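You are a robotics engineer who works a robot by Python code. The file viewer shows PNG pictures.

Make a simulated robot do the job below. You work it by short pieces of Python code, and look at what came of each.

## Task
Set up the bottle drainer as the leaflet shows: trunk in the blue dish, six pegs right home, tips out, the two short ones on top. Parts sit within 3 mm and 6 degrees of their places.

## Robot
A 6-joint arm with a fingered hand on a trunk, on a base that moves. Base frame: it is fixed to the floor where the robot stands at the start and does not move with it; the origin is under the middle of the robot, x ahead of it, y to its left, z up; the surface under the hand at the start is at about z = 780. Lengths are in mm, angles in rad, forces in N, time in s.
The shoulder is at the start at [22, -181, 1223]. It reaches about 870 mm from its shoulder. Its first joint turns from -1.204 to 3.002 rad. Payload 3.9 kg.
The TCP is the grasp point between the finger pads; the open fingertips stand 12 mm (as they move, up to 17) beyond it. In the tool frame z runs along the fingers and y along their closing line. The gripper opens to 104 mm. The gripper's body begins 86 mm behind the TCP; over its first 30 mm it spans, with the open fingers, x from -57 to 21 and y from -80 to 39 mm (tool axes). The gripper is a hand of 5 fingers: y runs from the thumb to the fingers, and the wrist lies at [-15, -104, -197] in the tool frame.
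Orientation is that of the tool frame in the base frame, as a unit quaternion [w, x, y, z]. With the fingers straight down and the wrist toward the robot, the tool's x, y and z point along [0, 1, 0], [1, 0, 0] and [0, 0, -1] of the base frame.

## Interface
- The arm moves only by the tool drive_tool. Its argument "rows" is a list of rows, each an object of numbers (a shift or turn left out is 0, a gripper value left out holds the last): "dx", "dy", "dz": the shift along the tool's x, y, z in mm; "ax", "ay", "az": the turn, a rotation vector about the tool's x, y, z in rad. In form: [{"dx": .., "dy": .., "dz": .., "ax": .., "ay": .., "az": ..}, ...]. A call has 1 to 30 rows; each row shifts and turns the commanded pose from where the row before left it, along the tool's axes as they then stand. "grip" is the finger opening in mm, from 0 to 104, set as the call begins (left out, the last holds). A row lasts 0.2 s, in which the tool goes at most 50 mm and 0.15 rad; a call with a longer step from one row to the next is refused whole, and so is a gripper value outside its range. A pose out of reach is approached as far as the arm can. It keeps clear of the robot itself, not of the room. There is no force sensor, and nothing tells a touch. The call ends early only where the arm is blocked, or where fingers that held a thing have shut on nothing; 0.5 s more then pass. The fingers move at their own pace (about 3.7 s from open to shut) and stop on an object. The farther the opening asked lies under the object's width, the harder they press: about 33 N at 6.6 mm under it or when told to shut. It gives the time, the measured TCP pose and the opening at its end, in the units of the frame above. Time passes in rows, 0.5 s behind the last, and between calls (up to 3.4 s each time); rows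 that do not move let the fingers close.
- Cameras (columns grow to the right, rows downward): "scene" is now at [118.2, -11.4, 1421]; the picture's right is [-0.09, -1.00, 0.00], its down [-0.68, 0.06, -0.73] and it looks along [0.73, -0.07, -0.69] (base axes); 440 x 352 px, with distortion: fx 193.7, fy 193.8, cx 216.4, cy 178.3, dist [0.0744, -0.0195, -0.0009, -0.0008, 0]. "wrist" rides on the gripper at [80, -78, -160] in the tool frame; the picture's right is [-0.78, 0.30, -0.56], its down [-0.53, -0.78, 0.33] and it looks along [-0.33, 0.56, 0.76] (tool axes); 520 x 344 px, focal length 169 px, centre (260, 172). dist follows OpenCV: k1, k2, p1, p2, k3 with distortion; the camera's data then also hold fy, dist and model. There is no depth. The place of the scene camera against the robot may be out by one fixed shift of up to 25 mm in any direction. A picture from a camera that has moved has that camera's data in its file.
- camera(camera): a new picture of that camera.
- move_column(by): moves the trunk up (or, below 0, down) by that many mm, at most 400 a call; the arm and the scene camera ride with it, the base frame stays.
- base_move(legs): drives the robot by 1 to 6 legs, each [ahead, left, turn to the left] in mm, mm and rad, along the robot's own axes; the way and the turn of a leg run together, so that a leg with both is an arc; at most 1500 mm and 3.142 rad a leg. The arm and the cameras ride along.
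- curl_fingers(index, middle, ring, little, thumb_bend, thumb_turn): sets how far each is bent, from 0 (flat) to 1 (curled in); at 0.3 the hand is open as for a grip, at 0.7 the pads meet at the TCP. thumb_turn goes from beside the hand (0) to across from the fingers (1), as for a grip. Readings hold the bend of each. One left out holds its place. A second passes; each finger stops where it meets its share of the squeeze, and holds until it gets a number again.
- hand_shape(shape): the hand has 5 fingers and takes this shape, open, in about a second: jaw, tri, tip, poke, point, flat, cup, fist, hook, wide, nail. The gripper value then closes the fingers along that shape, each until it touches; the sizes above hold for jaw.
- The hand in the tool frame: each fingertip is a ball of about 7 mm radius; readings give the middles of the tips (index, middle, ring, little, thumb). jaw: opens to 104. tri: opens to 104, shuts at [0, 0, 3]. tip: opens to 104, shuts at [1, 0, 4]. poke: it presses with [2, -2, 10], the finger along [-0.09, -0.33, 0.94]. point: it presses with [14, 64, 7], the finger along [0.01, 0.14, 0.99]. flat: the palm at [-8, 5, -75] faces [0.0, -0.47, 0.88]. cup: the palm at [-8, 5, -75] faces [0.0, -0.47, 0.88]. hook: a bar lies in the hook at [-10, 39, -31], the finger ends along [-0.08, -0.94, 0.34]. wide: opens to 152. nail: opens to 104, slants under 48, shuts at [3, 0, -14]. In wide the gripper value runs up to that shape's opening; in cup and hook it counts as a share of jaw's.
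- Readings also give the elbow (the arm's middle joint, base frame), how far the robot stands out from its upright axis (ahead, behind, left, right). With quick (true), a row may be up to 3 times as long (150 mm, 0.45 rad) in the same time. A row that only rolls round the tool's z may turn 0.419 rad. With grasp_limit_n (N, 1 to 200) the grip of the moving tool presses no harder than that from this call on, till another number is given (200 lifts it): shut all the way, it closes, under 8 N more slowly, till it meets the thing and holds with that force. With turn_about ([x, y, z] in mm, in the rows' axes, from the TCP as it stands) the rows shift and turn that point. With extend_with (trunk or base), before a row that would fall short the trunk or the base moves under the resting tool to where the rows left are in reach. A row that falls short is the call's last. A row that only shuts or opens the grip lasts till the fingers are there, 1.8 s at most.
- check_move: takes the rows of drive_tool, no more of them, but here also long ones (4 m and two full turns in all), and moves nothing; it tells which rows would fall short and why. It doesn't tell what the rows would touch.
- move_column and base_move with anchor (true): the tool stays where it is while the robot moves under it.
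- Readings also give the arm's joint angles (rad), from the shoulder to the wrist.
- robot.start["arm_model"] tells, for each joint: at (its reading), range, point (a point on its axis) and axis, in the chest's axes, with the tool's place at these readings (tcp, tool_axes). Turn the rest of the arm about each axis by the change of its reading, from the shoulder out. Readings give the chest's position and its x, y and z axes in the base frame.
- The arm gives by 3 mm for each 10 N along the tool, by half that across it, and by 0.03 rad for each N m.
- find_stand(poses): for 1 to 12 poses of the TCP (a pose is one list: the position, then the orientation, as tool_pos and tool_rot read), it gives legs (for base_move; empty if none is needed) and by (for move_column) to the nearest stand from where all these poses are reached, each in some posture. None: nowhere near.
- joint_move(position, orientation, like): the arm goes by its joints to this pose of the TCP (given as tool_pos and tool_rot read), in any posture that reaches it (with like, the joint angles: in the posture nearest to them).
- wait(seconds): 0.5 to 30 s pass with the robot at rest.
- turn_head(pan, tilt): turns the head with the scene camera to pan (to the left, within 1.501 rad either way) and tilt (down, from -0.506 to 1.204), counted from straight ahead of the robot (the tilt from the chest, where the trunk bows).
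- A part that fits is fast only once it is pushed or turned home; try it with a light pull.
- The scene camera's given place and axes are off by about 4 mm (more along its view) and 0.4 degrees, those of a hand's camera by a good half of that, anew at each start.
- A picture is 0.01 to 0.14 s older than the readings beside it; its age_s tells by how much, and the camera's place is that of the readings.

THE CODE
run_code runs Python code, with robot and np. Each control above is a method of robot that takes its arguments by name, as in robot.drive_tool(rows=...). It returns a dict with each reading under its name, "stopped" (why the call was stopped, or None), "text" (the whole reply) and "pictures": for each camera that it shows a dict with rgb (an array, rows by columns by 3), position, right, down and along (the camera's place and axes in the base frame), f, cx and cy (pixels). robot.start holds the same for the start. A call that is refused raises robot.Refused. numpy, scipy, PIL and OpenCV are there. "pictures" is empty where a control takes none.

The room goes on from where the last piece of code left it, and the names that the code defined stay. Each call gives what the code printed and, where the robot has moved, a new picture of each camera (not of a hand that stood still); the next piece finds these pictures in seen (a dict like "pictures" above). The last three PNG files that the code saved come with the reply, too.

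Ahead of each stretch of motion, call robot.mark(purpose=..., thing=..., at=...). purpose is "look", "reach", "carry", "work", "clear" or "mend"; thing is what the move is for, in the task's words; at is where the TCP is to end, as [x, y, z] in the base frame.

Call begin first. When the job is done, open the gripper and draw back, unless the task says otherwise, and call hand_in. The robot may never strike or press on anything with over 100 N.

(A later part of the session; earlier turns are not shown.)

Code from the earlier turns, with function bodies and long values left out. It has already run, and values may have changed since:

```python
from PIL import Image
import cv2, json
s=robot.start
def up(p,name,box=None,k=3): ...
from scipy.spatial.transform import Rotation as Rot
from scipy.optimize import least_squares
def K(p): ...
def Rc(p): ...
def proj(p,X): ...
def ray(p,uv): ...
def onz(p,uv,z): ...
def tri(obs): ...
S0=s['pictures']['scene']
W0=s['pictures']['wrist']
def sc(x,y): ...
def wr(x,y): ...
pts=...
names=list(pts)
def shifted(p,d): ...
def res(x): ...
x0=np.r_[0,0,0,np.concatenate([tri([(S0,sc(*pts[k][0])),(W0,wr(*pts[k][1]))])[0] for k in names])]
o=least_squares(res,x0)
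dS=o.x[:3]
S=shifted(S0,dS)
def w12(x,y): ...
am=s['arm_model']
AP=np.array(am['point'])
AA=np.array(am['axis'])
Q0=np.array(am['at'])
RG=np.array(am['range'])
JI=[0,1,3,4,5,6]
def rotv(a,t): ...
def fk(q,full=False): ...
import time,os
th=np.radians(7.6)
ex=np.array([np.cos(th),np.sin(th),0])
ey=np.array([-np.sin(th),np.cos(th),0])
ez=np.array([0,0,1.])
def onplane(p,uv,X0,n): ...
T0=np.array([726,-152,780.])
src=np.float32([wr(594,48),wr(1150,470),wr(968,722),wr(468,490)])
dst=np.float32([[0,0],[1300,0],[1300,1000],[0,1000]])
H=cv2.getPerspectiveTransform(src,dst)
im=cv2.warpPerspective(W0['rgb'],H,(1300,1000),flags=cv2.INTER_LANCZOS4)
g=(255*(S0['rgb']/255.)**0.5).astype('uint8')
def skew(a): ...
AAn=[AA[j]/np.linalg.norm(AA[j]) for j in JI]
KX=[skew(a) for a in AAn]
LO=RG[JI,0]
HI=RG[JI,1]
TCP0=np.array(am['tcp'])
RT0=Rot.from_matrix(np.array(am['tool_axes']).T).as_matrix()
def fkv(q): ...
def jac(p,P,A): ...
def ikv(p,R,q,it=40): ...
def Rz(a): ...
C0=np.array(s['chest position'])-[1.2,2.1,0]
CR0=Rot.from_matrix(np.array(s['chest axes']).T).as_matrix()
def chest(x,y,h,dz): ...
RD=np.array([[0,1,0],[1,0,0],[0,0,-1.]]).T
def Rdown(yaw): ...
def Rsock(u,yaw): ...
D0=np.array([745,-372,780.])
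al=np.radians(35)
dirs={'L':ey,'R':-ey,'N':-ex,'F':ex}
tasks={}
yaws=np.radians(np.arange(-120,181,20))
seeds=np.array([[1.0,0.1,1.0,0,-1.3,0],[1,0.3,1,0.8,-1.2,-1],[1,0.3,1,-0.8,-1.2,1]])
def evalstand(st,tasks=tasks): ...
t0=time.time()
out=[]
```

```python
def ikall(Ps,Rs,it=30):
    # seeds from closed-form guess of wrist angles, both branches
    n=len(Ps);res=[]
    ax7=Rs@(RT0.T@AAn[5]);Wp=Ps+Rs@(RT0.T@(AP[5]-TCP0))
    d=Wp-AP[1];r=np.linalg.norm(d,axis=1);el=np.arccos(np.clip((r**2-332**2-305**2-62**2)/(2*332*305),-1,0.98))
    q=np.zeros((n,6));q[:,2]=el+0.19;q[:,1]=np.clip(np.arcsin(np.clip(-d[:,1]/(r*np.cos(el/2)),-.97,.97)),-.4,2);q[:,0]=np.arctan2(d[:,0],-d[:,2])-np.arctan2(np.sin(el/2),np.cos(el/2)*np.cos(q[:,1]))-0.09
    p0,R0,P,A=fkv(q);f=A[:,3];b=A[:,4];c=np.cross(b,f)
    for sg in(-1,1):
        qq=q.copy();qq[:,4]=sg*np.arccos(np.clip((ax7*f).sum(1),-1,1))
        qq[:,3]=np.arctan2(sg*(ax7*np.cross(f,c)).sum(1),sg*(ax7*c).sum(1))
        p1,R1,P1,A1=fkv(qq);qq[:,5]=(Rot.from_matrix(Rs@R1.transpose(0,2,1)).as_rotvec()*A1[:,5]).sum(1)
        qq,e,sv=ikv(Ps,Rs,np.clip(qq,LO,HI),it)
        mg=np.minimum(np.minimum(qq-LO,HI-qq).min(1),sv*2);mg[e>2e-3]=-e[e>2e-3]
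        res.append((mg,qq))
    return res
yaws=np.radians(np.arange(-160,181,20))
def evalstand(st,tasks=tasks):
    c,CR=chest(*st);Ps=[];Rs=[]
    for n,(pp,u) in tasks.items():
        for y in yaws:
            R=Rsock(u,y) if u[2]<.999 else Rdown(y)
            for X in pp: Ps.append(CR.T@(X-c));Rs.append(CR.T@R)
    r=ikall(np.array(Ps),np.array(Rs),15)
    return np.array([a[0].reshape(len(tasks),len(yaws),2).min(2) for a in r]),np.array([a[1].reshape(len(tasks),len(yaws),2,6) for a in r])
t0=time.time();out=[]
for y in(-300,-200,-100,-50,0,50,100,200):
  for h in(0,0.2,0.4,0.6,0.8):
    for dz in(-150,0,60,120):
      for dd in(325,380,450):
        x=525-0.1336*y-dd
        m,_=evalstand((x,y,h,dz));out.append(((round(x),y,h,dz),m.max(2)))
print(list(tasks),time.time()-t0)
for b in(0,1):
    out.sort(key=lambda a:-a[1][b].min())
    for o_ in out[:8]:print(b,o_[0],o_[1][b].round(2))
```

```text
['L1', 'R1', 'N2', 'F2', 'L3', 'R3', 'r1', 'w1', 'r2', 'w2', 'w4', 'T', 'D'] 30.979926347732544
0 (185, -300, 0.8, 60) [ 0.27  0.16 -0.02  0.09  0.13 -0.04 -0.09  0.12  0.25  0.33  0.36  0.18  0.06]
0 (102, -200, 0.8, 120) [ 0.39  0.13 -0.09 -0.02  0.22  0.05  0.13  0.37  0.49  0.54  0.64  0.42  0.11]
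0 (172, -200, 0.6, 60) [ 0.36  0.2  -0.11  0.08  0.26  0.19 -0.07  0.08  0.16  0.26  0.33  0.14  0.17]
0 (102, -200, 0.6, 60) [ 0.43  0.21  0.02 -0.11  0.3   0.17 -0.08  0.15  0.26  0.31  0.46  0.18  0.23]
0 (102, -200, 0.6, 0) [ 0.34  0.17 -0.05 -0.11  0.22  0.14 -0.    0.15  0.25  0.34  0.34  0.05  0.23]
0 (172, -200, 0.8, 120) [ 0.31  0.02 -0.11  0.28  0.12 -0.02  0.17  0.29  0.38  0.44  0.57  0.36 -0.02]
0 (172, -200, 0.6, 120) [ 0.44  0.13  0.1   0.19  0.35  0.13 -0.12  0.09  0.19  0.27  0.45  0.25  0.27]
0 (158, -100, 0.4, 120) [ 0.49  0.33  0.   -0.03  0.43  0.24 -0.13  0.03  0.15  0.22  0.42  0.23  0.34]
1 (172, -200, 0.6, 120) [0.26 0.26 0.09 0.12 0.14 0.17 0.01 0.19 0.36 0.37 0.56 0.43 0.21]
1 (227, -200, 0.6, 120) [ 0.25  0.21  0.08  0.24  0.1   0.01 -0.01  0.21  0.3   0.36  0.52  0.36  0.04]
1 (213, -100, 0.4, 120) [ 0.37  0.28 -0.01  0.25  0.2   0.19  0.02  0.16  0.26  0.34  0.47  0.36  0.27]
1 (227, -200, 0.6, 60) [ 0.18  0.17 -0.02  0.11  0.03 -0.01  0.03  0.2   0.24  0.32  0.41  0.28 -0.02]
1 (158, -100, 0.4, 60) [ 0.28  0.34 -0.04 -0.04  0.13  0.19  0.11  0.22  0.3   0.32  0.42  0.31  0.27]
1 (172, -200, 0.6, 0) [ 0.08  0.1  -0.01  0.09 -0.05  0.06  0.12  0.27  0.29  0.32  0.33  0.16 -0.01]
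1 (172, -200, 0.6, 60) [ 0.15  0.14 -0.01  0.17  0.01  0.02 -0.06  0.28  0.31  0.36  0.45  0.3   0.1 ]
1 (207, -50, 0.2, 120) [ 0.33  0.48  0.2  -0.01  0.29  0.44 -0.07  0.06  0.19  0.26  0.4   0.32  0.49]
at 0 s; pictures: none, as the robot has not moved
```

```python
tn=list(tasks)
t0=time.time();out=[]
for y in(-350,-300,-250,-200,-150,-100,-50,0,50,100,150,200,250):
  for h in(-0.3,-0.15,0,0.15,0.3,0.45,0.6,0.75):
    for dz in(120,):
      for dd in(325,360,400,450):
        x=525-0.1336*y-dd
        m,_=evalstand((x,y,h,dz));out.append(((round(x),y,h,dz),m.max(2),np.degrees(yaws[m.argmax(2)])))
print(tn)
for grp in(['T','D','w4','w2','L1','R1','N2'],['w1','r1','r2','F2','L3','R3'],['T','D','w4','w2','L1','R1','F2'],['w1','r1','r2','N2','L3','R3'],['w1','r2','F2','L3','R3'],['r1','L3']):
    idx=[tn.index(g) for g in grp];print(grp)
    for b in(0,1):
        out.sort(key=lambda a:-a[1][b][idx].min())
        for o_ in out[:4]:print(b,o_[0],o_[1][b][idx].round(2),o_[2][b][idx].round())
```

```text
['L1', 'R1', 'N2', 'F2', 'L3', 'R3', 'r1', 'w1', 'r2', 'w2', 'w4', 'T', 'D']
['T', 'D', 'w4', 'w2', 'L1', 'R1', 'N2']
0 (102, -200, 0.6, 120) [0.31 0.26 0.53 0.32 0.51 0.3  0.24] [ 60. -20.  60.  80.  20. -80. -60.]
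0 (95, -150, 0.45, 120) [0.29 0.41 0.46 0.24 0.47 0.39 0.32] [  0.  60.  60.  80.  20. -60. -60.]
0 (115, -300, 0.75, 120) [0.3  0.22 0.55 0.26 0.44 0.25 0.27] [  60.  100.   80.   60.   20. -100.  -60.]
0 (145, -150, 0.45, 120) [0.21 0.35 0.41 0.22 0.42 0.32 0.21] [  0.  80.  60. 100.  20. -80. -80.]
1 (132, -50, 0.3, 120) [0.4  0.46 0.48 0.31 0.47 0.31 0.25] [  60.   40.   60.   80.  -40.  -60. -120.]
1 (172, -50, 0.15, 120) [0.29 0.57 0.4  0.25 0.29 0.43 0.31] [ 60.  40.  80. 100. -40. -60. 140.]
1 (88, -100, 0.45, 120) [0.48 0.41 0.5  0.34 0.39 0.3  0.24] [  60.   60.   60.   80.  -40.  -60. -120.]
1 (200, 0, 0.15, 120) [0.33 0.48 0.48 0.26 0.35 0.38 0.24] [  60.   40.   60.  100.  -40.  -60. -140.]
['w1', 'r1', 'r2', 'F2', 'L3', 'R3']
0 (172, -50, 0.6, 120) [0.22 0.18 0.38 0.25 0.19 0.07] [ 100.  140.   80.  -20.  -20. -120.]
0 (152, -200, 0.75, 120) [0.27 0.09 0.35 0.23 0.18 0.07] [ 120.   80.  100.   20.  -20. -140.]
0 (213, -100, 0.6, 120) [0.11 0.06 0.23 0.19 0.21 0.07] [120. 140. 100.  20. -20.  80.]
0 (192, -200, 0.75, 120) [0.22 0.09 0.27 0.25 0.16 0.05] [140. 100. 100.  20. -20. 120.]
1 (207, -50, 0.45, 120) [0.25 0.19 0.36 0.22 0.31 0.13] [ 100.  120.  100.   20.   80. -100.]
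1 (185, -150, 0.6, 120) [0.31 0.15 0.37 0.16 0.21 0.12] [ 120.  100.  100.   20.   80. -120.]
1 (213, -100, 0.45, 120) [0.21 0.12 0.3  0.25 0.28 0.16] [120. 120. 100.  20.  60.  60.]
1 (178, -100, 0.6, 120) [0.32 0.24 0.46 0.23 0.26 0.11] [ 120.  120.  100.   20.   20. -120.]
['T', 'D', 'w4', 'w2', 'L1', 'R1', 'F2']
0 (178, -100, 0.45, 120) [0.34 0.3  0.41 0.25 0.49 0.22 0.25] [ 60. 100.  60. 100.  20.  20.   0.]
0 (152, -200, 0.6, 120) [0.27 0.19 0.48 0.3  0.46 0.25 0.23] [  60.  100.   60.  100.   20. -100.    0.]
0 (165, -300, 0.75, 120) [0.24 0.19 0.48 0.25 0.39 0.24 0.19] [ 80. 120.  80.  80.  20. 100.  40.]
0 (205, -300, 0.75, 120) [0.19 0.24 0.42 0.25 0.3  0.25 0.17] [ 80. 140.  80. 100.  20. 120.  40.]
1 (198, -250, 0.6, 120) [0.35 0.26 0.43 0.28 0.25 0.26 0.26] [ 80. -20. 100. 100. -40.  80.  40.]
1 (220, -150, 0.45, 120) [0.34 0.25 0.47 0.3  0.29 0.34 0.24] [  80.  100.   80.  120.  -40. -100.   40.]
1 (192, -200, 0.6, 120) [0.44 0.23 0.55 0.35 0.24 0.2  0.28] [ 80. 120.  80. 100. -20.  60.  40.]
1 (165, -300, 0.75, 120) [0.4  0.3  0.53 0.21 0.19 0.23 0.28] [  80.  120.  100.    0.  -20. -120.   40.]
['w1', 'r1', 'r2', 'N2', 'L3', 'R3']
0 (138, -100, 0.45, 120) [ 0.11 -0.01  0.2  -0.01  0.45  0.22] [120. 100. 100. -80. -20. -80.]
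0 (95, -150, 0.6, 120) [ 0.23  0.03  0.35 -0.02  0.37  0.17] [100.  60. 100. -80. -20.  40.]
0 (198, -250, 0.75, 120) [ 0.15 -0.03  0.24  0.05  0.22  0.14] [120.  80. 120. -80. -20. 140.]
0 (125, 0, 0.3, 120) [ 0.12 -0.03  0.21 -0.02  0.57  0.27] [ 120.  100.  100. -140.  -20.  -40.]
1 (125, 0, 0.3, 120) [0.3  0.2  0.38 0.07 0.33 0.26] [ 100.  100.  100. -140.   60.  -60.]
1 (172, -50, 0.3, 120) [0.2  0.08 0.31 0.04 0.26 0.38] [ 120.  100.  100. -100.  -40.  -60.]
1 (88, -100, 0.45, 120) [0.18 0.03 0.37 0.24 0.26 0.36] [ 100.   20.  100. -120.   60.  -60.]
1 (165, 0, 0.15, 120) [0.14 0.02 0.28 0.3  0.39 0.39] [120. 100. 100. 160. -60. -60.]
['w1', 'r2', 'F2', 'L3', 'R3']
0 (198, -250, 0.75, 120) [0.15 0.24 0.21 0.22 0.14] [120. 120.  40. -20. 140.]
0 (172, -50, 0.45, 120) [0.1  0.2  0.13 0.38 0.13] [120. 100. -20. -20.  40.]
0 (200, 0, 0.45, 120) [0.1  0.26 0.27 0.3  0.09] [ 100.   80.  -20.  -20. -100.]
0 (185, -150, 0.6, 120) [0.13 0.19 0.18 0.29 0.09] [140. 100.  40. -20.  80.]
1 (185, -150, 0.45, 120) [0.18 0.29 0.16 0.23 0.22] [120. 120.  20. -40.  60.]
1 (213, -100, 0.45, 120) [0.21 0.3  0.25 0.28 0.16] [120. 100.  20.  60.  60.]
1 (220, -150, 0.45, 120) [0.13 0.25 0.24 0.19 0.22] [120. 120.  40. -40.  80.]
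1 (207, -50, 0.45, 120) [0.25 0.36 0.22 0.31 0.13] [ 100.  100.   20.   80. -100.]
['r1', 'L3']
0 (48, 200, 0.45, 120) [0.52 0.53] [ 60. -40.]
0 (98, 200, 0.45, 120) [0.47 0.48] [ 60. -60.]
0 (42, 250, 0.3, 120) [0.46 0.49] [ 60. -20.]
0 (92, 250, 0.45, 120) [0.56 0.46] [ 60. -60.]
1 (98, 200, 0.3, 120) [0.49 0.47] [80. 40.]
1 (132, 250, 0.15, 120) [0.44 0.49] [80. 40.]
1 (92, 250, 0.3, 120) [0.53 0.43] [80. 20.]
1 (62, 100, 0.45, 120) [0.43 0.44] [100.  60.]
at 0 s; pictures: none, as the robot has not moved
```

```python
LOG=[];PW=[];PS=[]
def q2R(q): return Rot.from_quat([q[1],q[2],q[3],q[0]]).as_matrix()
def R2q(R): q=Rot.from_matrix(R).as_quat();return [q[3],q[0],q[1],q[2]]
cur=s
def note(r,show=True):
    global cur
    cur=r;LOG.append({k:v for k,v in r.items() if k!='pictures'})
    if show:print({k:r[k] for k in('stopped','time','tool_pos','tool_rot','finger_gap','joint angles','robot x, y, heading','chest position') if k in r})
    return r
PW.append(dict(W0,st={k:v for k,v in s.items() if k!='pictures'}));PS.append(dict(S0,st=PW[0]['st']))
def snap():
    a=robot.camera(camera='wrist');b=robot.camera(camera='scene')
    st={k:v for k,v in cur.items() if k!='pictures'};st.update({k:v for k,v in a.items() if k!='pictures'})
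    PW.append(dict(a['pictures']['wrist'],st=st));PS.append(dict(b['pictures']['scene'],st=st));print('snap',len(PW)-1,st['tool_pos'],st['tool_rot']);return PW[-1],PS[-1]
robot.mark(purpose='reach',thing='trunk',at=[697,13,1193])
r=note(robot.move_column(by=120,anchor=True));print(r['text'])
snap()
r=note(robot.base_move(legs=[[58,-170,0.446]]));print(r['text'])
r=note(robot.turn_head(pan=-0.45,tilt=0.75))
snap()
```

```text
{'stopped': None, 'time': 2.4, 'tool_pos': [601.1, -108.8, 1192.9], 'tool_rot': [-0.001, 0.707, 0.707, 0.0], 'finger_gap': 103.9, 'joint angles': [0.922, -0.325, 0.0, 1.522, -0.321, -1.799, 0.017], 'robot x, y, heading': [1.2, 2.1, 0.004], 'chest position': [-27.3, -1.7, 1343.0]}
time: 2.4
tool_pos: [601.1, -108.8, 1192.9]
tool_rot: [-0.001, 0.707, 0.707, 0.0]
finger_gap: 103.9
shape: jaw
bend: [0.3, 0.3, 0.3, 0.3, 0.3, 0.97]
fingertips: [[6.5, 57.7, 2.4], [-11.1, 59.4, 4.9], [-28.1, 59.1, 0.4], [-43.1, 57.3, -19.3], [-0.2, -58.6, 1.8]]
joint angles: [0.922, -0.325, 0.0, 1.522, -0.321, -1.799, 0.017]
elbow: [280.3, -75.4, 1178.6]
trunk travel left (down, up): [-448.0, 9.0]
robot x, y, heading: [1.2, 2.1, 0.004]
stands out: [677.0, 284.0, 284.0, 284.0]
chest position: [-27.3, -1.7, 1343.0]
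chest axes: [[1.0, 0.0, -0.0024], [0.0, 1.0, 0.0013], [0.0024, -0.0013, 1.0]]
head pan, tilt: [-0.093, 0.707]
snap 1 [601.1, -108.8, 1192.9] [-0.001, 0.707, 0.707, 0.0]
{'stopped': None, 'time': 4.8, 'tool_pos': [682.7, 9.0, 1194.5], 'tool_rot': [-0.001, 0.534, 0.846, 0.0], 'finger_gap': 103.9, 'joint angles': [0.923, -0.328, 0.0, 1.524, -0.323, -1.803, 0.016], 'robot x, y, heading': [91.7, -153.0, 0.445], 'chest position': [68.5, -165.4, 1342.4]}
time: 4.8
tool_pos: [682.7, 9.0, 1194.5]
tool_rot: [-0.001, 0.534, 0.846, 0.0]
finger_gap: 103.9
shape: jaw
bend: [0.3, 0.3, 0.3, 0.3, 0.3, 0.97]
fingertips: [[6.5, 57.7, 2.4], [-11.1, 59.4, 4.9], [-28.1, 59.1, 0.4], [-43.1, 57.3, -19.3], [-0.2, -58.6, 1.8]]
joint angles: [0.923, -0.328, 0.0, 1.524, -0.323, -1.803, 0.016]
elbow: [378.5, -99.3, 1180.1]
trunk travel left (down, up): [-445.0, 12.0]
robot x, y, heading: [91.7, -153.0, 0.445]
stands out: [677.0, 308.0, 293.0, 284.0]
chest position: [68.5, -165.4, 1342.4]
chest axes: [[0.9029, 0.4299, -0.0023], [-0.4299, 0.9029, 0.0012], [0.0026, -0.0001, 1.0]]
head pan, tilt: [-0.093, 0.707]
{'stopped': None, 'time': 6.0, 'tool_pos': [683.0, 8.8, 1194.2], 'tool_rot': [-0.001, 0.534, 0.845, -0.001], 'finger_gap': 103.9, 'joint angles': [0.923, -0.326, 0.0, 1.522, -0.321, -1.803, 0.016], 'robot x, y, heading': [91.6, -152.9, 0.445], 'chest position': [68.5, -165.3, 1342.4]}
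snap 2 [683.0, 8.8, 1194.2] [-0.001, 0.534, 0.845, -0.001]
at 6 s; pictures: scene, wrist
```

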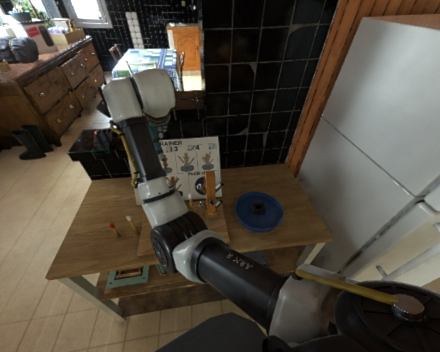

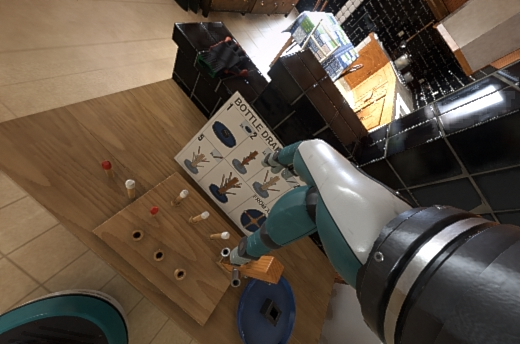

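```python
from PIL import ImageDraw
def view(p,name,box,k=None,gam=0.7,lines=(),marks=(),grid=10):
    x0,y0,x1,y1=[int(v) for v in box]
    if k is None:k=int(1200/max(x1-x0,y1-y0))
    g=(255*(p['rgb']/255.)**gam).astype('uint8')
    im=Image.fromarray(g).crop((x0,y0,x1,y1)).resize(((x1-x0)*k,(y1-y0)*k),Image.BICUBIC);d=ImageDraw.Draw(im)
    T=lambda u:((u[0]-x0+.5)*k,(u[1]-y0+.5)*k)
    if grid:
        for x in range(-(-x0//grid)*grid,x1,grid): X=T((x,0))[0];d.line([(X,0),(X,8)],fill='yellow');d.text((X+2,8),str(x),fill='yellow')
        for y in range(-(-y0//grid)*grid,y1,grid): Y=T((0,y))[1];d.line([(0,Y),(8,Y)],fill='yellow');d.text((10,Y-5),str(y),fill='yellow')
    for L in lines:
        d.line([T(u) for u in proj(p,L)],fill=(0,255,0),width=1)
    for u in marks:
        X,Y=T(u);d.line([(X-5,Y),(X+5,Y)],fill='magenta');d.line([(X,Y-5),(X,Y+5)],fill='magenta')
    im.save(name);print(name,'origin',x0,y0,'k',k)
def px(x0,y0,k): return lambda x,y:(x0+x/k-.5,y0+y/k-.5)
view(PW[2],'a.png',(205,225,305,344),10)
view(PS[2],'b.png',(180,160,300,240),10)
view(PW[2],'c.png',(85,150,235,300),8)
for p in PW: 
    R=q2R(p['st']['tool_rot']);print(R.T@(p['position']-p['st']['tool_pos']),(Rc(p)@R).ravel())
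```

```text
a.png origin 205 225 k 10
b.png origin 180 160 k 10
c.png origin 85 150 k 8
[  80.9  -76.2 -160.9] [-0.777  0.296 -0.555 -0.534 -0.778  0.332 -0.333  0.555  0.763]
[  80.727  -78.527 -160.175] [-0.777  0.295 -0.557 -0.534 -0.777  0.334 -0.334  0.556  0.761]
[  79.653  -77.448 -159.137] [-0.776  0.297 -0.556 -0.536 -0.775  0.334 -0.332  0.557  0.761]
at 6 s; pictures: a.png, b.png, c.png
```

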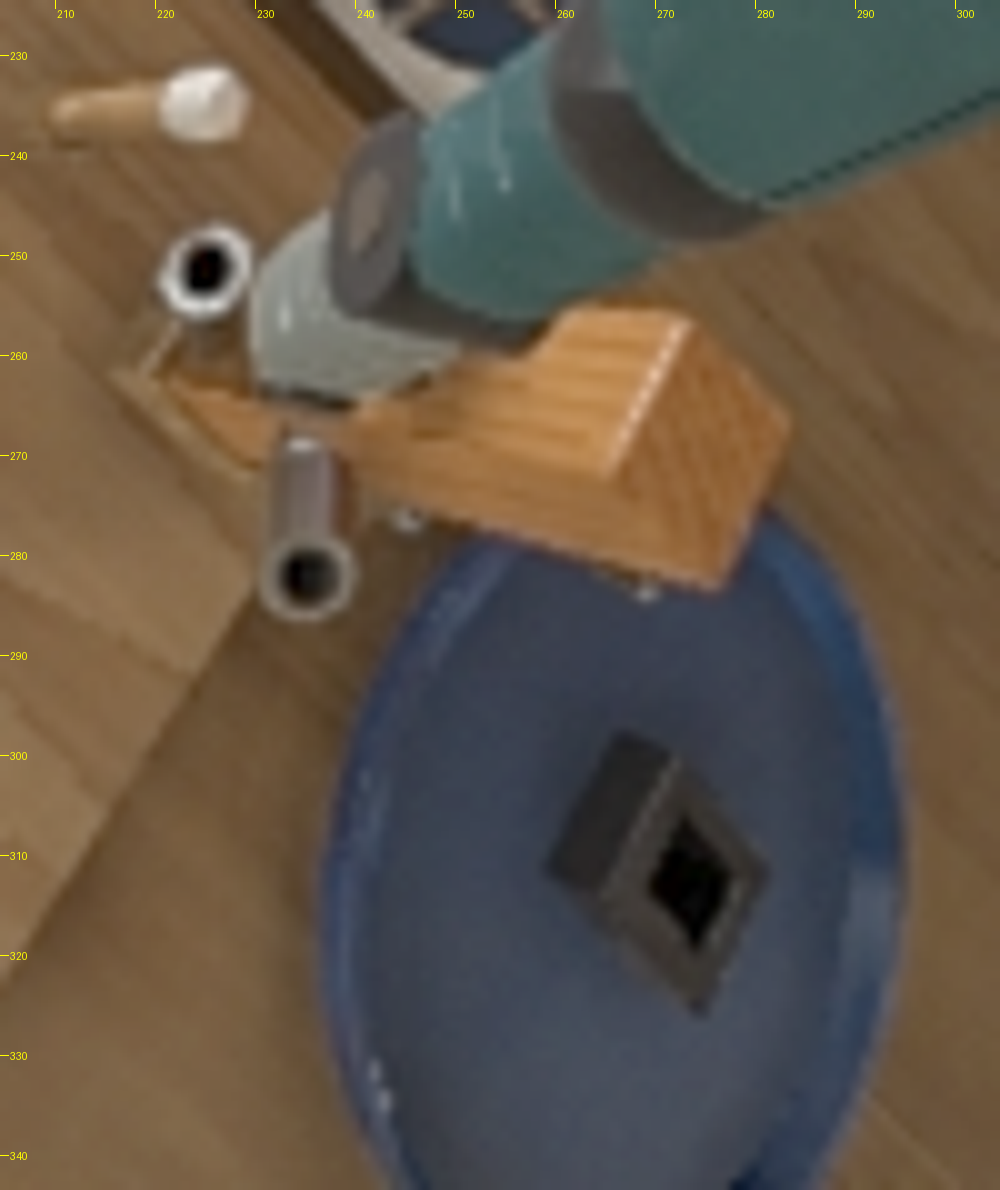

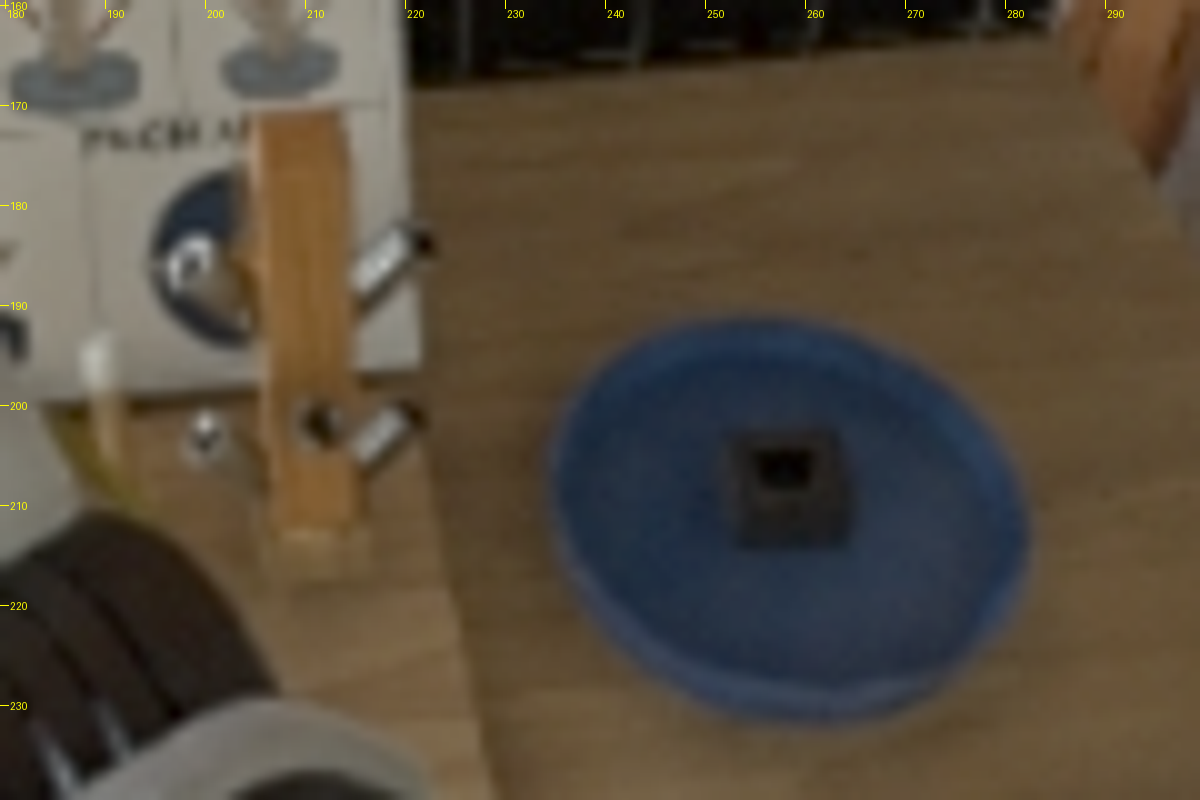

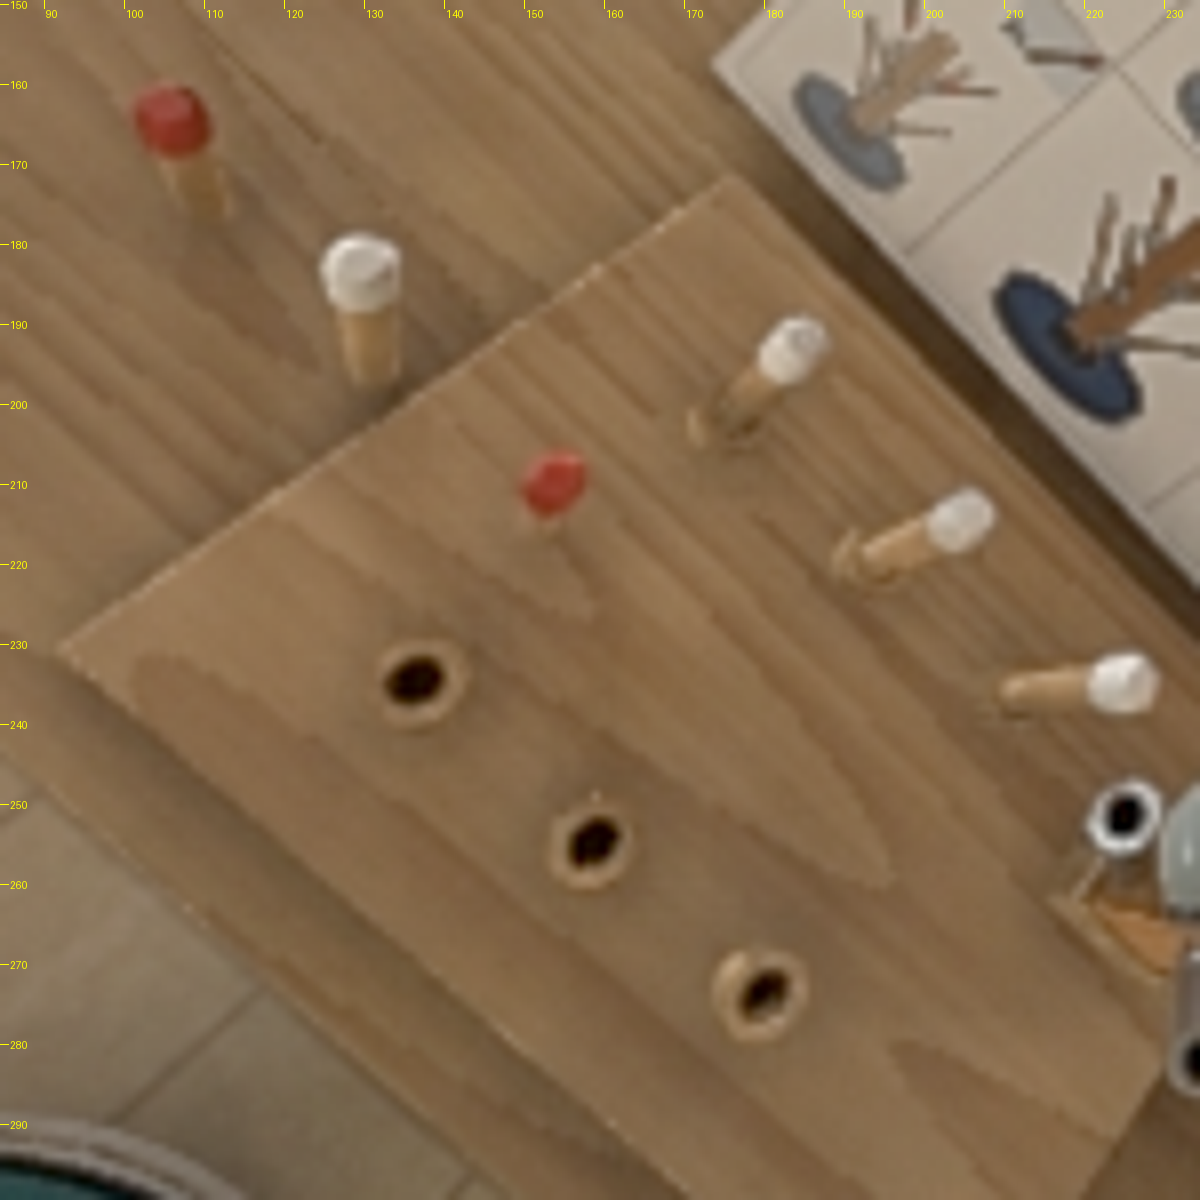

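```python
OBS=[]  # cam, index, name, uv
def add(c,i,f,d):
    for k,v in d.items(): OBS.append((c,i,k,np.array(f(*v))))
add('s',0,sc,{k:v[0] for k,v in pts.items() if k!='board FL'});add('w',0,wr,{k:v[1] for k,v in pts.items()})
add('w',0,wr,{'w4 tip':(811,696),'h3':(708,886)})
add('w',0,w12,{'T-+':(675,318),'T++':(712,165),'T+-':(845,235),'T--':(812,385),'mL3':(415,275),'mL1':(240,412),'mN2':(445,610)})
add('w',2,px(205,225,10),{'T-+':(607,477),'T++':(690,312),'T+-':(794,420),'T--':(720,590),'mL1':(206,270),'mN2':(308,575),'w4 tip':(203,104),
 'D-+':(600,897),'D++':(678,755),'D+-':(770,870),'D--':(703,1020),'Dc':(689,882),'Db-+':(543,865),'Db++':(622,728)})
add('s',2,px(180,160,10),{'T++':(256,112),'T+-':(342,108),'mL3':(190,265),'mL1':(205,434),'mN2':(320,422),'w4 tip':(97,358),'Dc':(785,467),'Db-+':(735,550),'D++':(727,432),'D+-':(835,425)})
add('s',0,px(255,155,20),{'Dc':(485,355),'D--':(630,405),'D-+':(415,420),'Db-+':(380,535)})
add('w',2,px(85,150,8),{'red1 tip':(172,122),'w1 tip':(361,272),'red2 tip':(553,484),'w2 tip':(793,350),'w3 tip':(960,520),'h1':(415,680),'h2':(594,842),'h3':(763,992),'board FL':(57,650),'board BL':(733,174),'leaf BL':(711,65),'red1 foot':(205,205),'w1 foot':(372,368)})
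def camfix(p,m,pp=None,shift=None,c0=None,base=None):
    q=dict(p);R=Rot.from_matrix(Rc(p)).as_matrix();pos=p['position']+R.T@m[:3];R=Rot.from_rotvec(m[3:6]).as_matrix()@R
    if shift is not None: pos=pos+shift
    if pp is not None: pos=pos+pp[:3];R=Rot.from_rotvec(pp[3:]).as_matrix()@R
    if base is not None:
        b=np.r_[p['st']['robot x, y, heading'][:2],0];B=Rz(base[2]);pos=B@(pos-b)+b+[base[0],base[1],0];R=R@B.T
    if c0 is not None:q['cx']=p['cx']+c0;q['cy']=p['cy']+c0
    q['position']=pos;q['right'],q['down'],q['along']=R;return q
def sq(P,k): 
    a=1 if k[-2]=='+' else -1;b=1 if k[-1]=='+' else -1
    return P[:3]+Rz(P[3])@np.array([a,b,0])*P[4]/2
def BA():
    par={'mw':np.zeros(6),'ms':np.zeros(6),'sh':dS.copy(),'b0':np.zeros(3),'T':np.array([726,-152,1043,.13,33]),'D':np.array([748,-372,825,.13,50]),'Db':np.array([790.])}
    for c,i,k,uv in OBS:
        par[c+str(i)+'p']=np.zeros(6)
        if k[0] not in 'TD' and k not in par:
            ob=[((PW if c_=='w' else PS)[i_],u) for c_,i_,k_,u in OBS if k_==k]
            par[k]=tri(ob)[0]
    ks=list(par);ix=np.cumsum([0]+[len(par[k]) for k in ks])
    un=lambda x:{k:x[ix[j]:ix[j+1]] for j,k in enumerate(ks)}
    def cams(P):
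        C={}
        for c,i,k,uv in OBS:
            if (c,i) in C: continue
            b=P['b0'] if i<2 else None
            C[c,i]=camfix(PW[i],P['mw'],P[c+str(i)+'p'],None,-.5,b) if c=='w' else camfix(PS[i],P['ms'],P[c+str(i)+'p'],Rz(PS[i]['st']['robot x, y, heading'][2])@P['sh'],None,b)
        return C
    def f(x):
        P=un(x);C=cams(P);r=[]
        for c,i,k,uv in OBS:
            if k=='Dc':X=P['D'][:3]
            elif k[:2]=='Db':X=sq(P['D'],k);X[2]=P['Db'][0]
            elif k[0] in 'TD':X=sq(P[k[0]],k)
            else:X=P[k]
            r+=list((proj(C[c,i],X)[0]-uv)/(0.6 if 'foot' in k else 0.3))
        r+=list(P['mw']/np.r_[[1.8]*3,[.003]*3])+list(P['ms']/np.r_[[3]*3,[.006]*3])+list(P['sh']/15)+list(P['b0']/[2,2,.003])
        for c,i in C:r+=list(P[c+str(i)+'p']/np.r_[[.5]*3,[.0012]*3])
        for k in('red1 foot','w1 foot','table BL'):r.append((P[k][2]-780)/5)
        return np.array(r)
    o=least_squares(f,np.concatenate([par[k] for k in ks]),x_scale='jac',loss='soft_l1',f_scale=1.5)
    P=un(o.x);sd=un(np.sqrt(np.diag(np.linalg.pinv(o.jac.T@o.jac))))
    for k in ks:
        if k[-1]!='p' or 'tip' in k:print(k,P[k].round(3 if len(P[k])!=3 or k=='b0' else 1),sd[k].round(3 if len(P[k])!=3 else 1))
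    rr=o.fun[:2*len(OBS)].reshape(-1,2);print('rms',rr.std(),[(OBS[j][:3],rr[j].round(1)) for j in range(len(OBS)) if np.abs(rr[j]).max()>2])
    return P,cams(P)
P,C=BA()
```

```text
mw [-0.041 -0.638 -0.174  0.     0.     0.001] [1.753 1.786 1.732 0.003 0.003 0.003]
ms [ 2.539  1.599 -1.312  0.004 -0.003 -0.001] [3.338 3.077 2.984 0.005 0.004 0.003]
sh [-8.6 -8.2 -5.6] [5.3 4.2 4.8]
b0 [ 1.098 -0.549  0.001] [1.2 1.5 0. ]
T [ 725.511 -152.434 1045.188    0.152   33.928] [2.649 2.773 3.388 0.012 0.563]
D [ 737.212 -367.807  831.958   -0.007   46.406] [3.111 4.249 4.9   0.014 0.689]
Db [797.955] [5.223]
red1 tip [624.5 241.4 861.9] [2.4 2.9 3.8]
red1 foot [625.8 241.  780.5] [2.7 3.1 3.9]
w1 tip [634.6 168.2 900.2] [2.3 2.5 3.6]
w1 foot [634.8 166.8 780.3] [2.7 2.8 4. ]
red2 tip [644.2  93.2 872. ] [2.4 2.3 3.9]
red2 foot [643.   92.8 792.8] [3.3 2.9 6.5]
w2 tip [710.1  86.  913.3] [2.6 2.3 3.7]
w3 tip [722.   11.9 910.1] [2.7 2.2 3.9]
h1 [592.   69.2 809.9] [2.4 2.3 4.2]
h2 [602.4  -4.7 810.7] [2.4 2.3 4.4]
board BL [767.7 168.5 790.5] [3.3 2.8 4.7]
leaf TL [ 950.5  239.6 1036.9] [6.6 4.3 4.4]
leaf BL [790.1 213.9 784.9] [3.5 3.1 4.7]
table BL [971.4 506.4 777.2] [5.2 5.3 4.5]
board FL [533.6 132.8 798. ] [2.4 2.8 7.5]
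w4 tip [729.7 -61.8 916.1] [2.9 2.4 4.8]
h3 [613.5 -80.3 801.9] [2.6 2.8 8.2]
mL3 [ 718.  -105.7  984.7] [3.4 2.6 4.9]
mL1 [ 716.8 -105.1  879.4] [2.9 2.6 5.2]
mN2 [ 678.8 -156.4  933.6] [2.6 2.8 4.4]
rms 0.8376018335386031 [(('w', 2, 'D++'), array([ 3.3, -0.5])), (('w', 2, 'D--'), array([-4.6, -0.3])), (('s', 2, 'D++'), array([ 0.9, -2.1]))]
at 6 s; pictures: none, as the robot has not moved
```

```python
def rect(p,c,a,b,half,k,gam=0.6):
    n=int(2*half*k);g=(np.arange(n)+.5)/k-half
    X=np.asarray(c,float)+g[None,:,None]*a+g[:,None,None]*b
    uv=proj(p,X.reshape(-1,3)).reshape(n,n,2).astype('float32')
    return cv2.remap((255*(p['rgb']/255.)**gam).astype('uint8'),uv[...,0],uv[...,1],cv2.INTER_CUBIC)
for c,i,k,uv in OBS:
    if k[0]=='D' and k[1]!='b':print(c,i,k,onz(C[c,i],uv,832))
    if k[0]=='T':print(c,i,k,onz(C[c,i],uv,1045))
X_=np.array([1.,0,0]);Y_=np.array([0,1.,0])
Image.fromarray(np.hstack([rect(C[k],P['D'][:3],-Y_,-X_,50,5,.5) for k in[('w',2),('s',0),('s',2)]])).save('a.png')
Image.fromarray(np.hstack([rect(C[k],np.r_[P['D'][:2],810],-Y_,-X_,125,2,.5) for k in[('w',2),('s',0),('s',2)]])).save('b.png')
def chestnow(st=None):
    st=st or cur;return np.array(st['chest position']),Rot.from_matrix(np.array(st['chest axes']).T).as_matrix()
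def qnow(st=None): return np.array((st or cur)['joint angles'])[JI]
def fkw(st):
    c,CR=chestnow(st);p,R,_,_=fkv(qnow(st)[None]);return c+CR@p[0],CR@R[0]
for p in PW:print(fkw(p['st'])[0]-p['st']['tool_pos'])
def scan(pp,u=ez,ch=None,ys=range(-160,181,20)):
    c,CR=ch or chestnow()
    for y in ys:
        R=Rsock(u,np.radians(y)) if u[2]<.9999 else Rdown(np.radians(y))
        r=ikall(np.array([CR.T@(np.array(X)-c) for X in pp]),np.array([CR.T@R]*len(pp)))
        if r[0][0].min()>-0.01:print(y,r[0][0].round(2),r[0][1][0].round(2))
print('T');scan([(726,-152,1020),(726,-152,1100)],ys=[-81,9,99,189])
print('D');scan([(737,-368,1025),(737,-368,1100)],ys=[-90,0,90,180])
```

```text
w 0 T-+ [ 707.152 -139.458 1045.   ]
w 0 T++ [ 740.255 -134.187 1045.   ]
w 0 T+- [ 744.319 -165.653 1045.   ]
w 0 T-- [ 711.047 -170.278 1045.   ]
w 2 T-+ [ 705.648 -138.375 1045.   ]
w 2 T++ [ 740.649 -132.854 1045.   ]
w 2 T+- [ 745.567 -166.669 1045.   ]
w 2 T-- [ 710.645 -172.385 1045.   ]
w 2 D-+ [ 714.222 -343.072  832.   ]
w 2 D++ [ 757.782 -341.876  832.   ]
w 2 D+- [ 759.643 -391.932  832.   ]
w 2 D-- [ 716.803 -395.293  832.   ]
w 2 Dc [ 737.457 -367.753  832.   ]
s 2 T++ [ 740.723 -133.442 1045.   ]
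s 2 T+- [ 742.789 -166.306 1045.   ]
s 2 Dc [ 736.329 -366.366  832.   ]
s 2 D++ [ 756.822 -343.014  832.   ]
s 2 D+- [ 760.756 -393.58   832.   ]
s 0 Dc [ 735.347 -367.278  832.   ]
s 0 D-- [ 716.167 -393.492  832.   ]
s 0 D-+ [ 715.692 -344.985  832.   ]
[-1.033  2.32   4.072]
[-1.739  0.579  3.146]
[-3.763 -0.736  1.461]
T
9 [0.44 0.29] [ 0.52  0.04  1.61 -0.13 -1.51  0.24]
99 [0.19 0.05] [ 0.83  0.31  1.15  0.89 -1.82 -1.19]
D
0 [0.57 0.43] [ 0.24  0.72  1.76  0.42 -1.4   0.54]
90 [0.23 0.11] [ 0.72  0.76  1.09  1.24 -1.78 -1.28]
at 6 s; pictures: a.png, b.png
```

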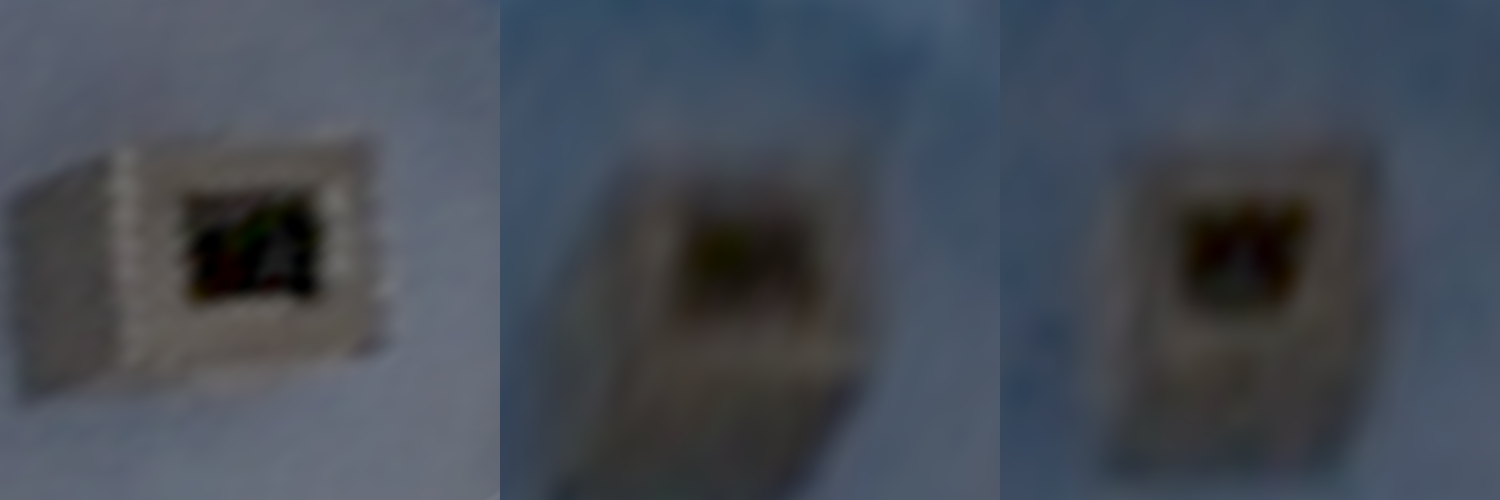

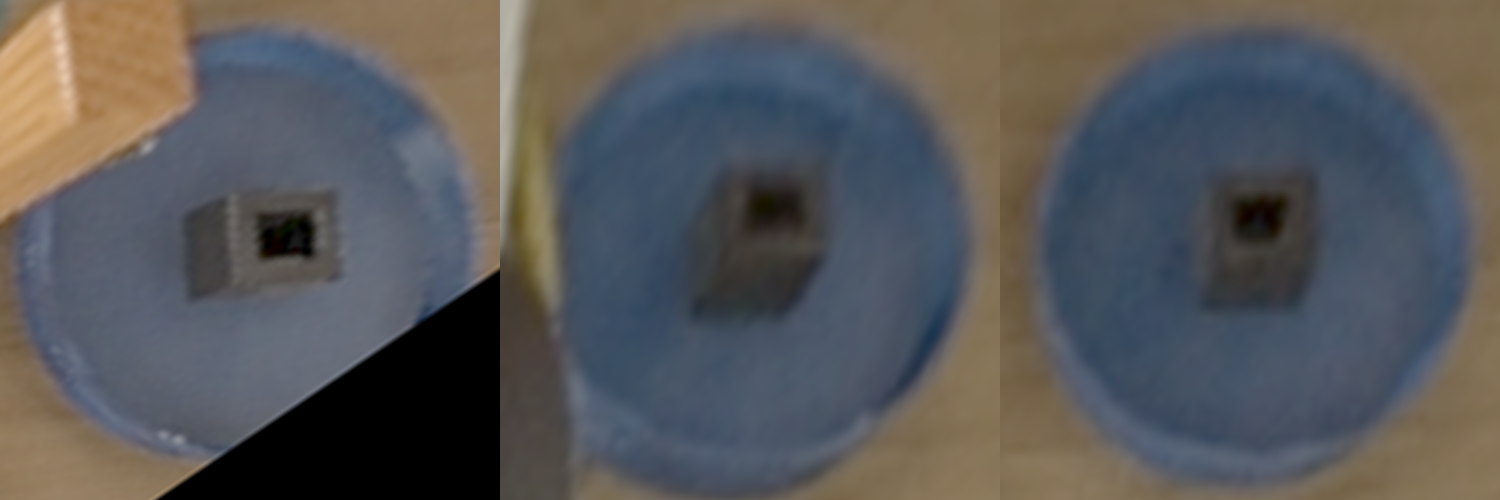

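```python
from scipy.interpolate import CubicSpline,PchipInterpolator
from scipy.spatial.transform import Slerp
def meas(st=None): st=st or cur;return np.array(st['tool_pos'],float),q2R(st['tool_rot'])
CMD=[np.array([682.9,8.9,1194.3]),meas()[1]]
def path(wps,v=38,w=0.125,start=None,blend=25,nmin=2):
    wps=[tuple(start or CMD)]+[(np.array(p,float),R) for p,R in wps]
    Pp=np.array([a[0] for a in wps]);Rr=Rot.from_matrix([a[1] for a in wps])
    d=np.maximum(np.maximum(np.linalg.norm(np.diff(Pp,axis=0),axis=1)/v,(Rr[:-1].inv()*Rr[1:]).magnitude()/w),1e-3);t=np.r_[0,np.cumsum(d)]
    T=t[-1];ramp=min(2.5,max(T,1.0));n=max(nmin,int(np.ceil(T+ramp)))
    k=np.arange(n)+.5;sp=np.minimum(1,np.minimum(k,n-k)/ramp);ss=np.cumsum(sp)/sp.sum()*T
    sl=Slerp(t,Rr);out=[]
    for x in ss:
        h=max(0,min(blend/v,x,T-x));xs=np.clip(x+np.linspace(-h,h,9),0,T)
        out.append((np.array([np.interp(xs,t,Pp[:,j]).mean() for j in range(3)]),sl(xs).mean().as_matrix()))
    return out
def torows(ps,start=None):
    p,R=start or CMD;rows=[]
    for p2,R2 in ps:
        d=R.T@(p2-p);a=Rot.from_matrix(R.T@R2).as_rotvec();rows.append(dict(zip(['dx','dy','dz','ax','ay','az'],map(float,np.r_[d,a]))));p,R=p2,R2
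    return rows
def track(ps,q=None,ch=None):
    c,CR=ch or chestnow();q=(qnow() if q is None else q)[None];o=[]
    for p,R in ps:
        q,e,sv=ikv((CR.T@(p-c))[None],(CR.T@R)[None],q,15);o.append(np.r_[q[0],e,sv,np.minimum(q-LO,HI-q).min()])
    return np.array(o)
def go(wps,dry=False,grip=None,lim=None,**kw):
    global CMD
    ps=path(wps,**kw);tr=track(ps);rows=torows(ps)
    print('rows',len(rows),'err %.3f sv %.2f margin %.2f'%(tr[:,6].max(),tr[:,7].min(),tr[:,8].min()),'qend',tr[-1,:6].round(2))
    if dry: return tr
    assert tr[:,6].max()<0.01
    ex_={}
    if grip is not None: ex_['grip']=grip
    if lim is not None: ex_['grasp_limit_n']=lim
    for i in range(0,len(rows),30):
        r=note(robot.drive_tool(rows=rows[i:i+30],**ex_),False)
        if r['stopped']: print('STOPPED',r['text']);CMD=list(meas());raise RuntimeError('stopped')
    CMD=list(ps[-1]);rep();return r
def rep():
    p,R=meas();LOG[-1]['cmd']=(CMD[0].copy(),CMD[1].copy());print('t',cur['time'],'cmd',CMD[0].round(1),'meas-cmd (tool)',(CMD[1].T@(p-CMD[0])).round(1),Rot.from_matrix(CMD[1].T@R).as_rotvec().round(3),'gap',cur['finger_gap'],'chest z',cur['chest position'][2])
def snap():
    a=robot.camera(camera='wrist');b=robot.camera(camera='scene')
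    st={k:v for k,v in cur.items() if k!='pictures'};st.update({k:v for k,v in a.items() if k!='pictures'});st['cmd']=(CMD[0].copy(),CMD[1].copy())
    PW.append(dict(a['pictures']['wrist'],st=st));PS.append(dict(b['pictures']['scene'],st=st));p,R=meas(st)
    print('snap',len(PW)-1,(CMD[1].T@(p-CMD[0])).round(1),'cam in cmd',(CMD[1].T@(PW[-1]['position']-CMD[0])).round(1),'gap',st['finger_gap'],st['fingertips']);return PW[-1],PS[-1]
RT=Rdown(0.15);Tg=np.array([725.5,-152.4,1021])+2*RT[:,0]
robot.mark(purpose='reach',thing='trunk',at=Tg.tolist())
r=note(robot.hand_shape(shape='tri'));print(r['fingertips'],r['bend'])
r=go([(Tg+[-8,25,110],RT),(Tg+[0,0,55],RT)],grip=70);print(list(r['pictures']))
snap()
```

```text
{'stopped': None, 'time': 6.9, 'tool_pos': [682.9, 8.7, 1194.3], 'tool_rot': [-0.001, 0.534, 0.845, -0.001], 'finger_gap': 102.1, 'joint angles': [0.923, -0.326, 0.0, 1.522, -0.323, -1.803, 0.016], 'robot x, y, heading': [91.6, -152.9, 0.445], 'chest position': [68.4, -165.3, 1342.4]}
[[8.1, 57.9, 2.5], [-8.8, 58.6, 4.4], [-24.9, -7.6, -49.8], [-37.1, -8.8, -55.6], [0.3, -60.0, 2.0]] [0.31, 0.3, 0.92, 0.92, 0.3, 0.97]
rows 9 err 0.000 sv 0.45 margin 0.09 qend [ 0.61  0.04  1.67 -0.14 -1.65  0.23]
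t 9.9 cmd [ 725.2 -150.4 1076. ] meas-cmd (tool) [-1.6 -0.8 -1.3] [0.    0.    0.003] gap 69.4 chest z 1343.0
[]
snap 3 [-1.6 -0.8 -1.3] cam in cmd [  81.   -79.3 -160.7] gap 69.4 [[8.7, 42.3, 4.4], [-8.0, 42.2, 3.5], [-25.4, -6.5, -54.9], [-36.4, -8.9, -61.6], [-0.7, -43.3, 3.2]]
at 10 s; pictures: scene, wrist
```

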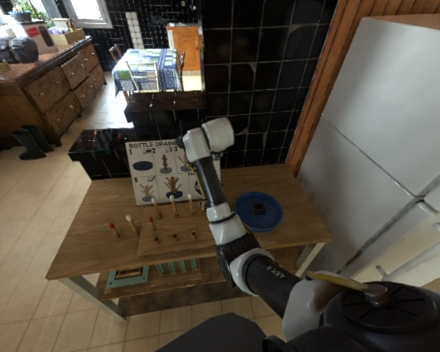

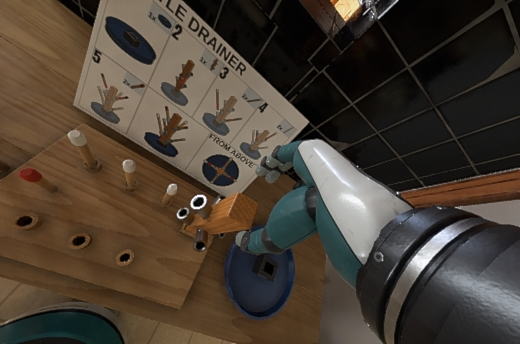

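```python
view(PW[3],'a.png',(160,175,290,290),9)
view(PW[3],'b.png',(0,115,200,315),6)
view(PW[3],'c.png',(70,0,310,200),5)
```

```text
a.png origin 160 175 k 9
b.png origin 0 115 k 6
c.png origin 70 0 k 5
at 10 s; pictures: a.png, b.png, c.png
```

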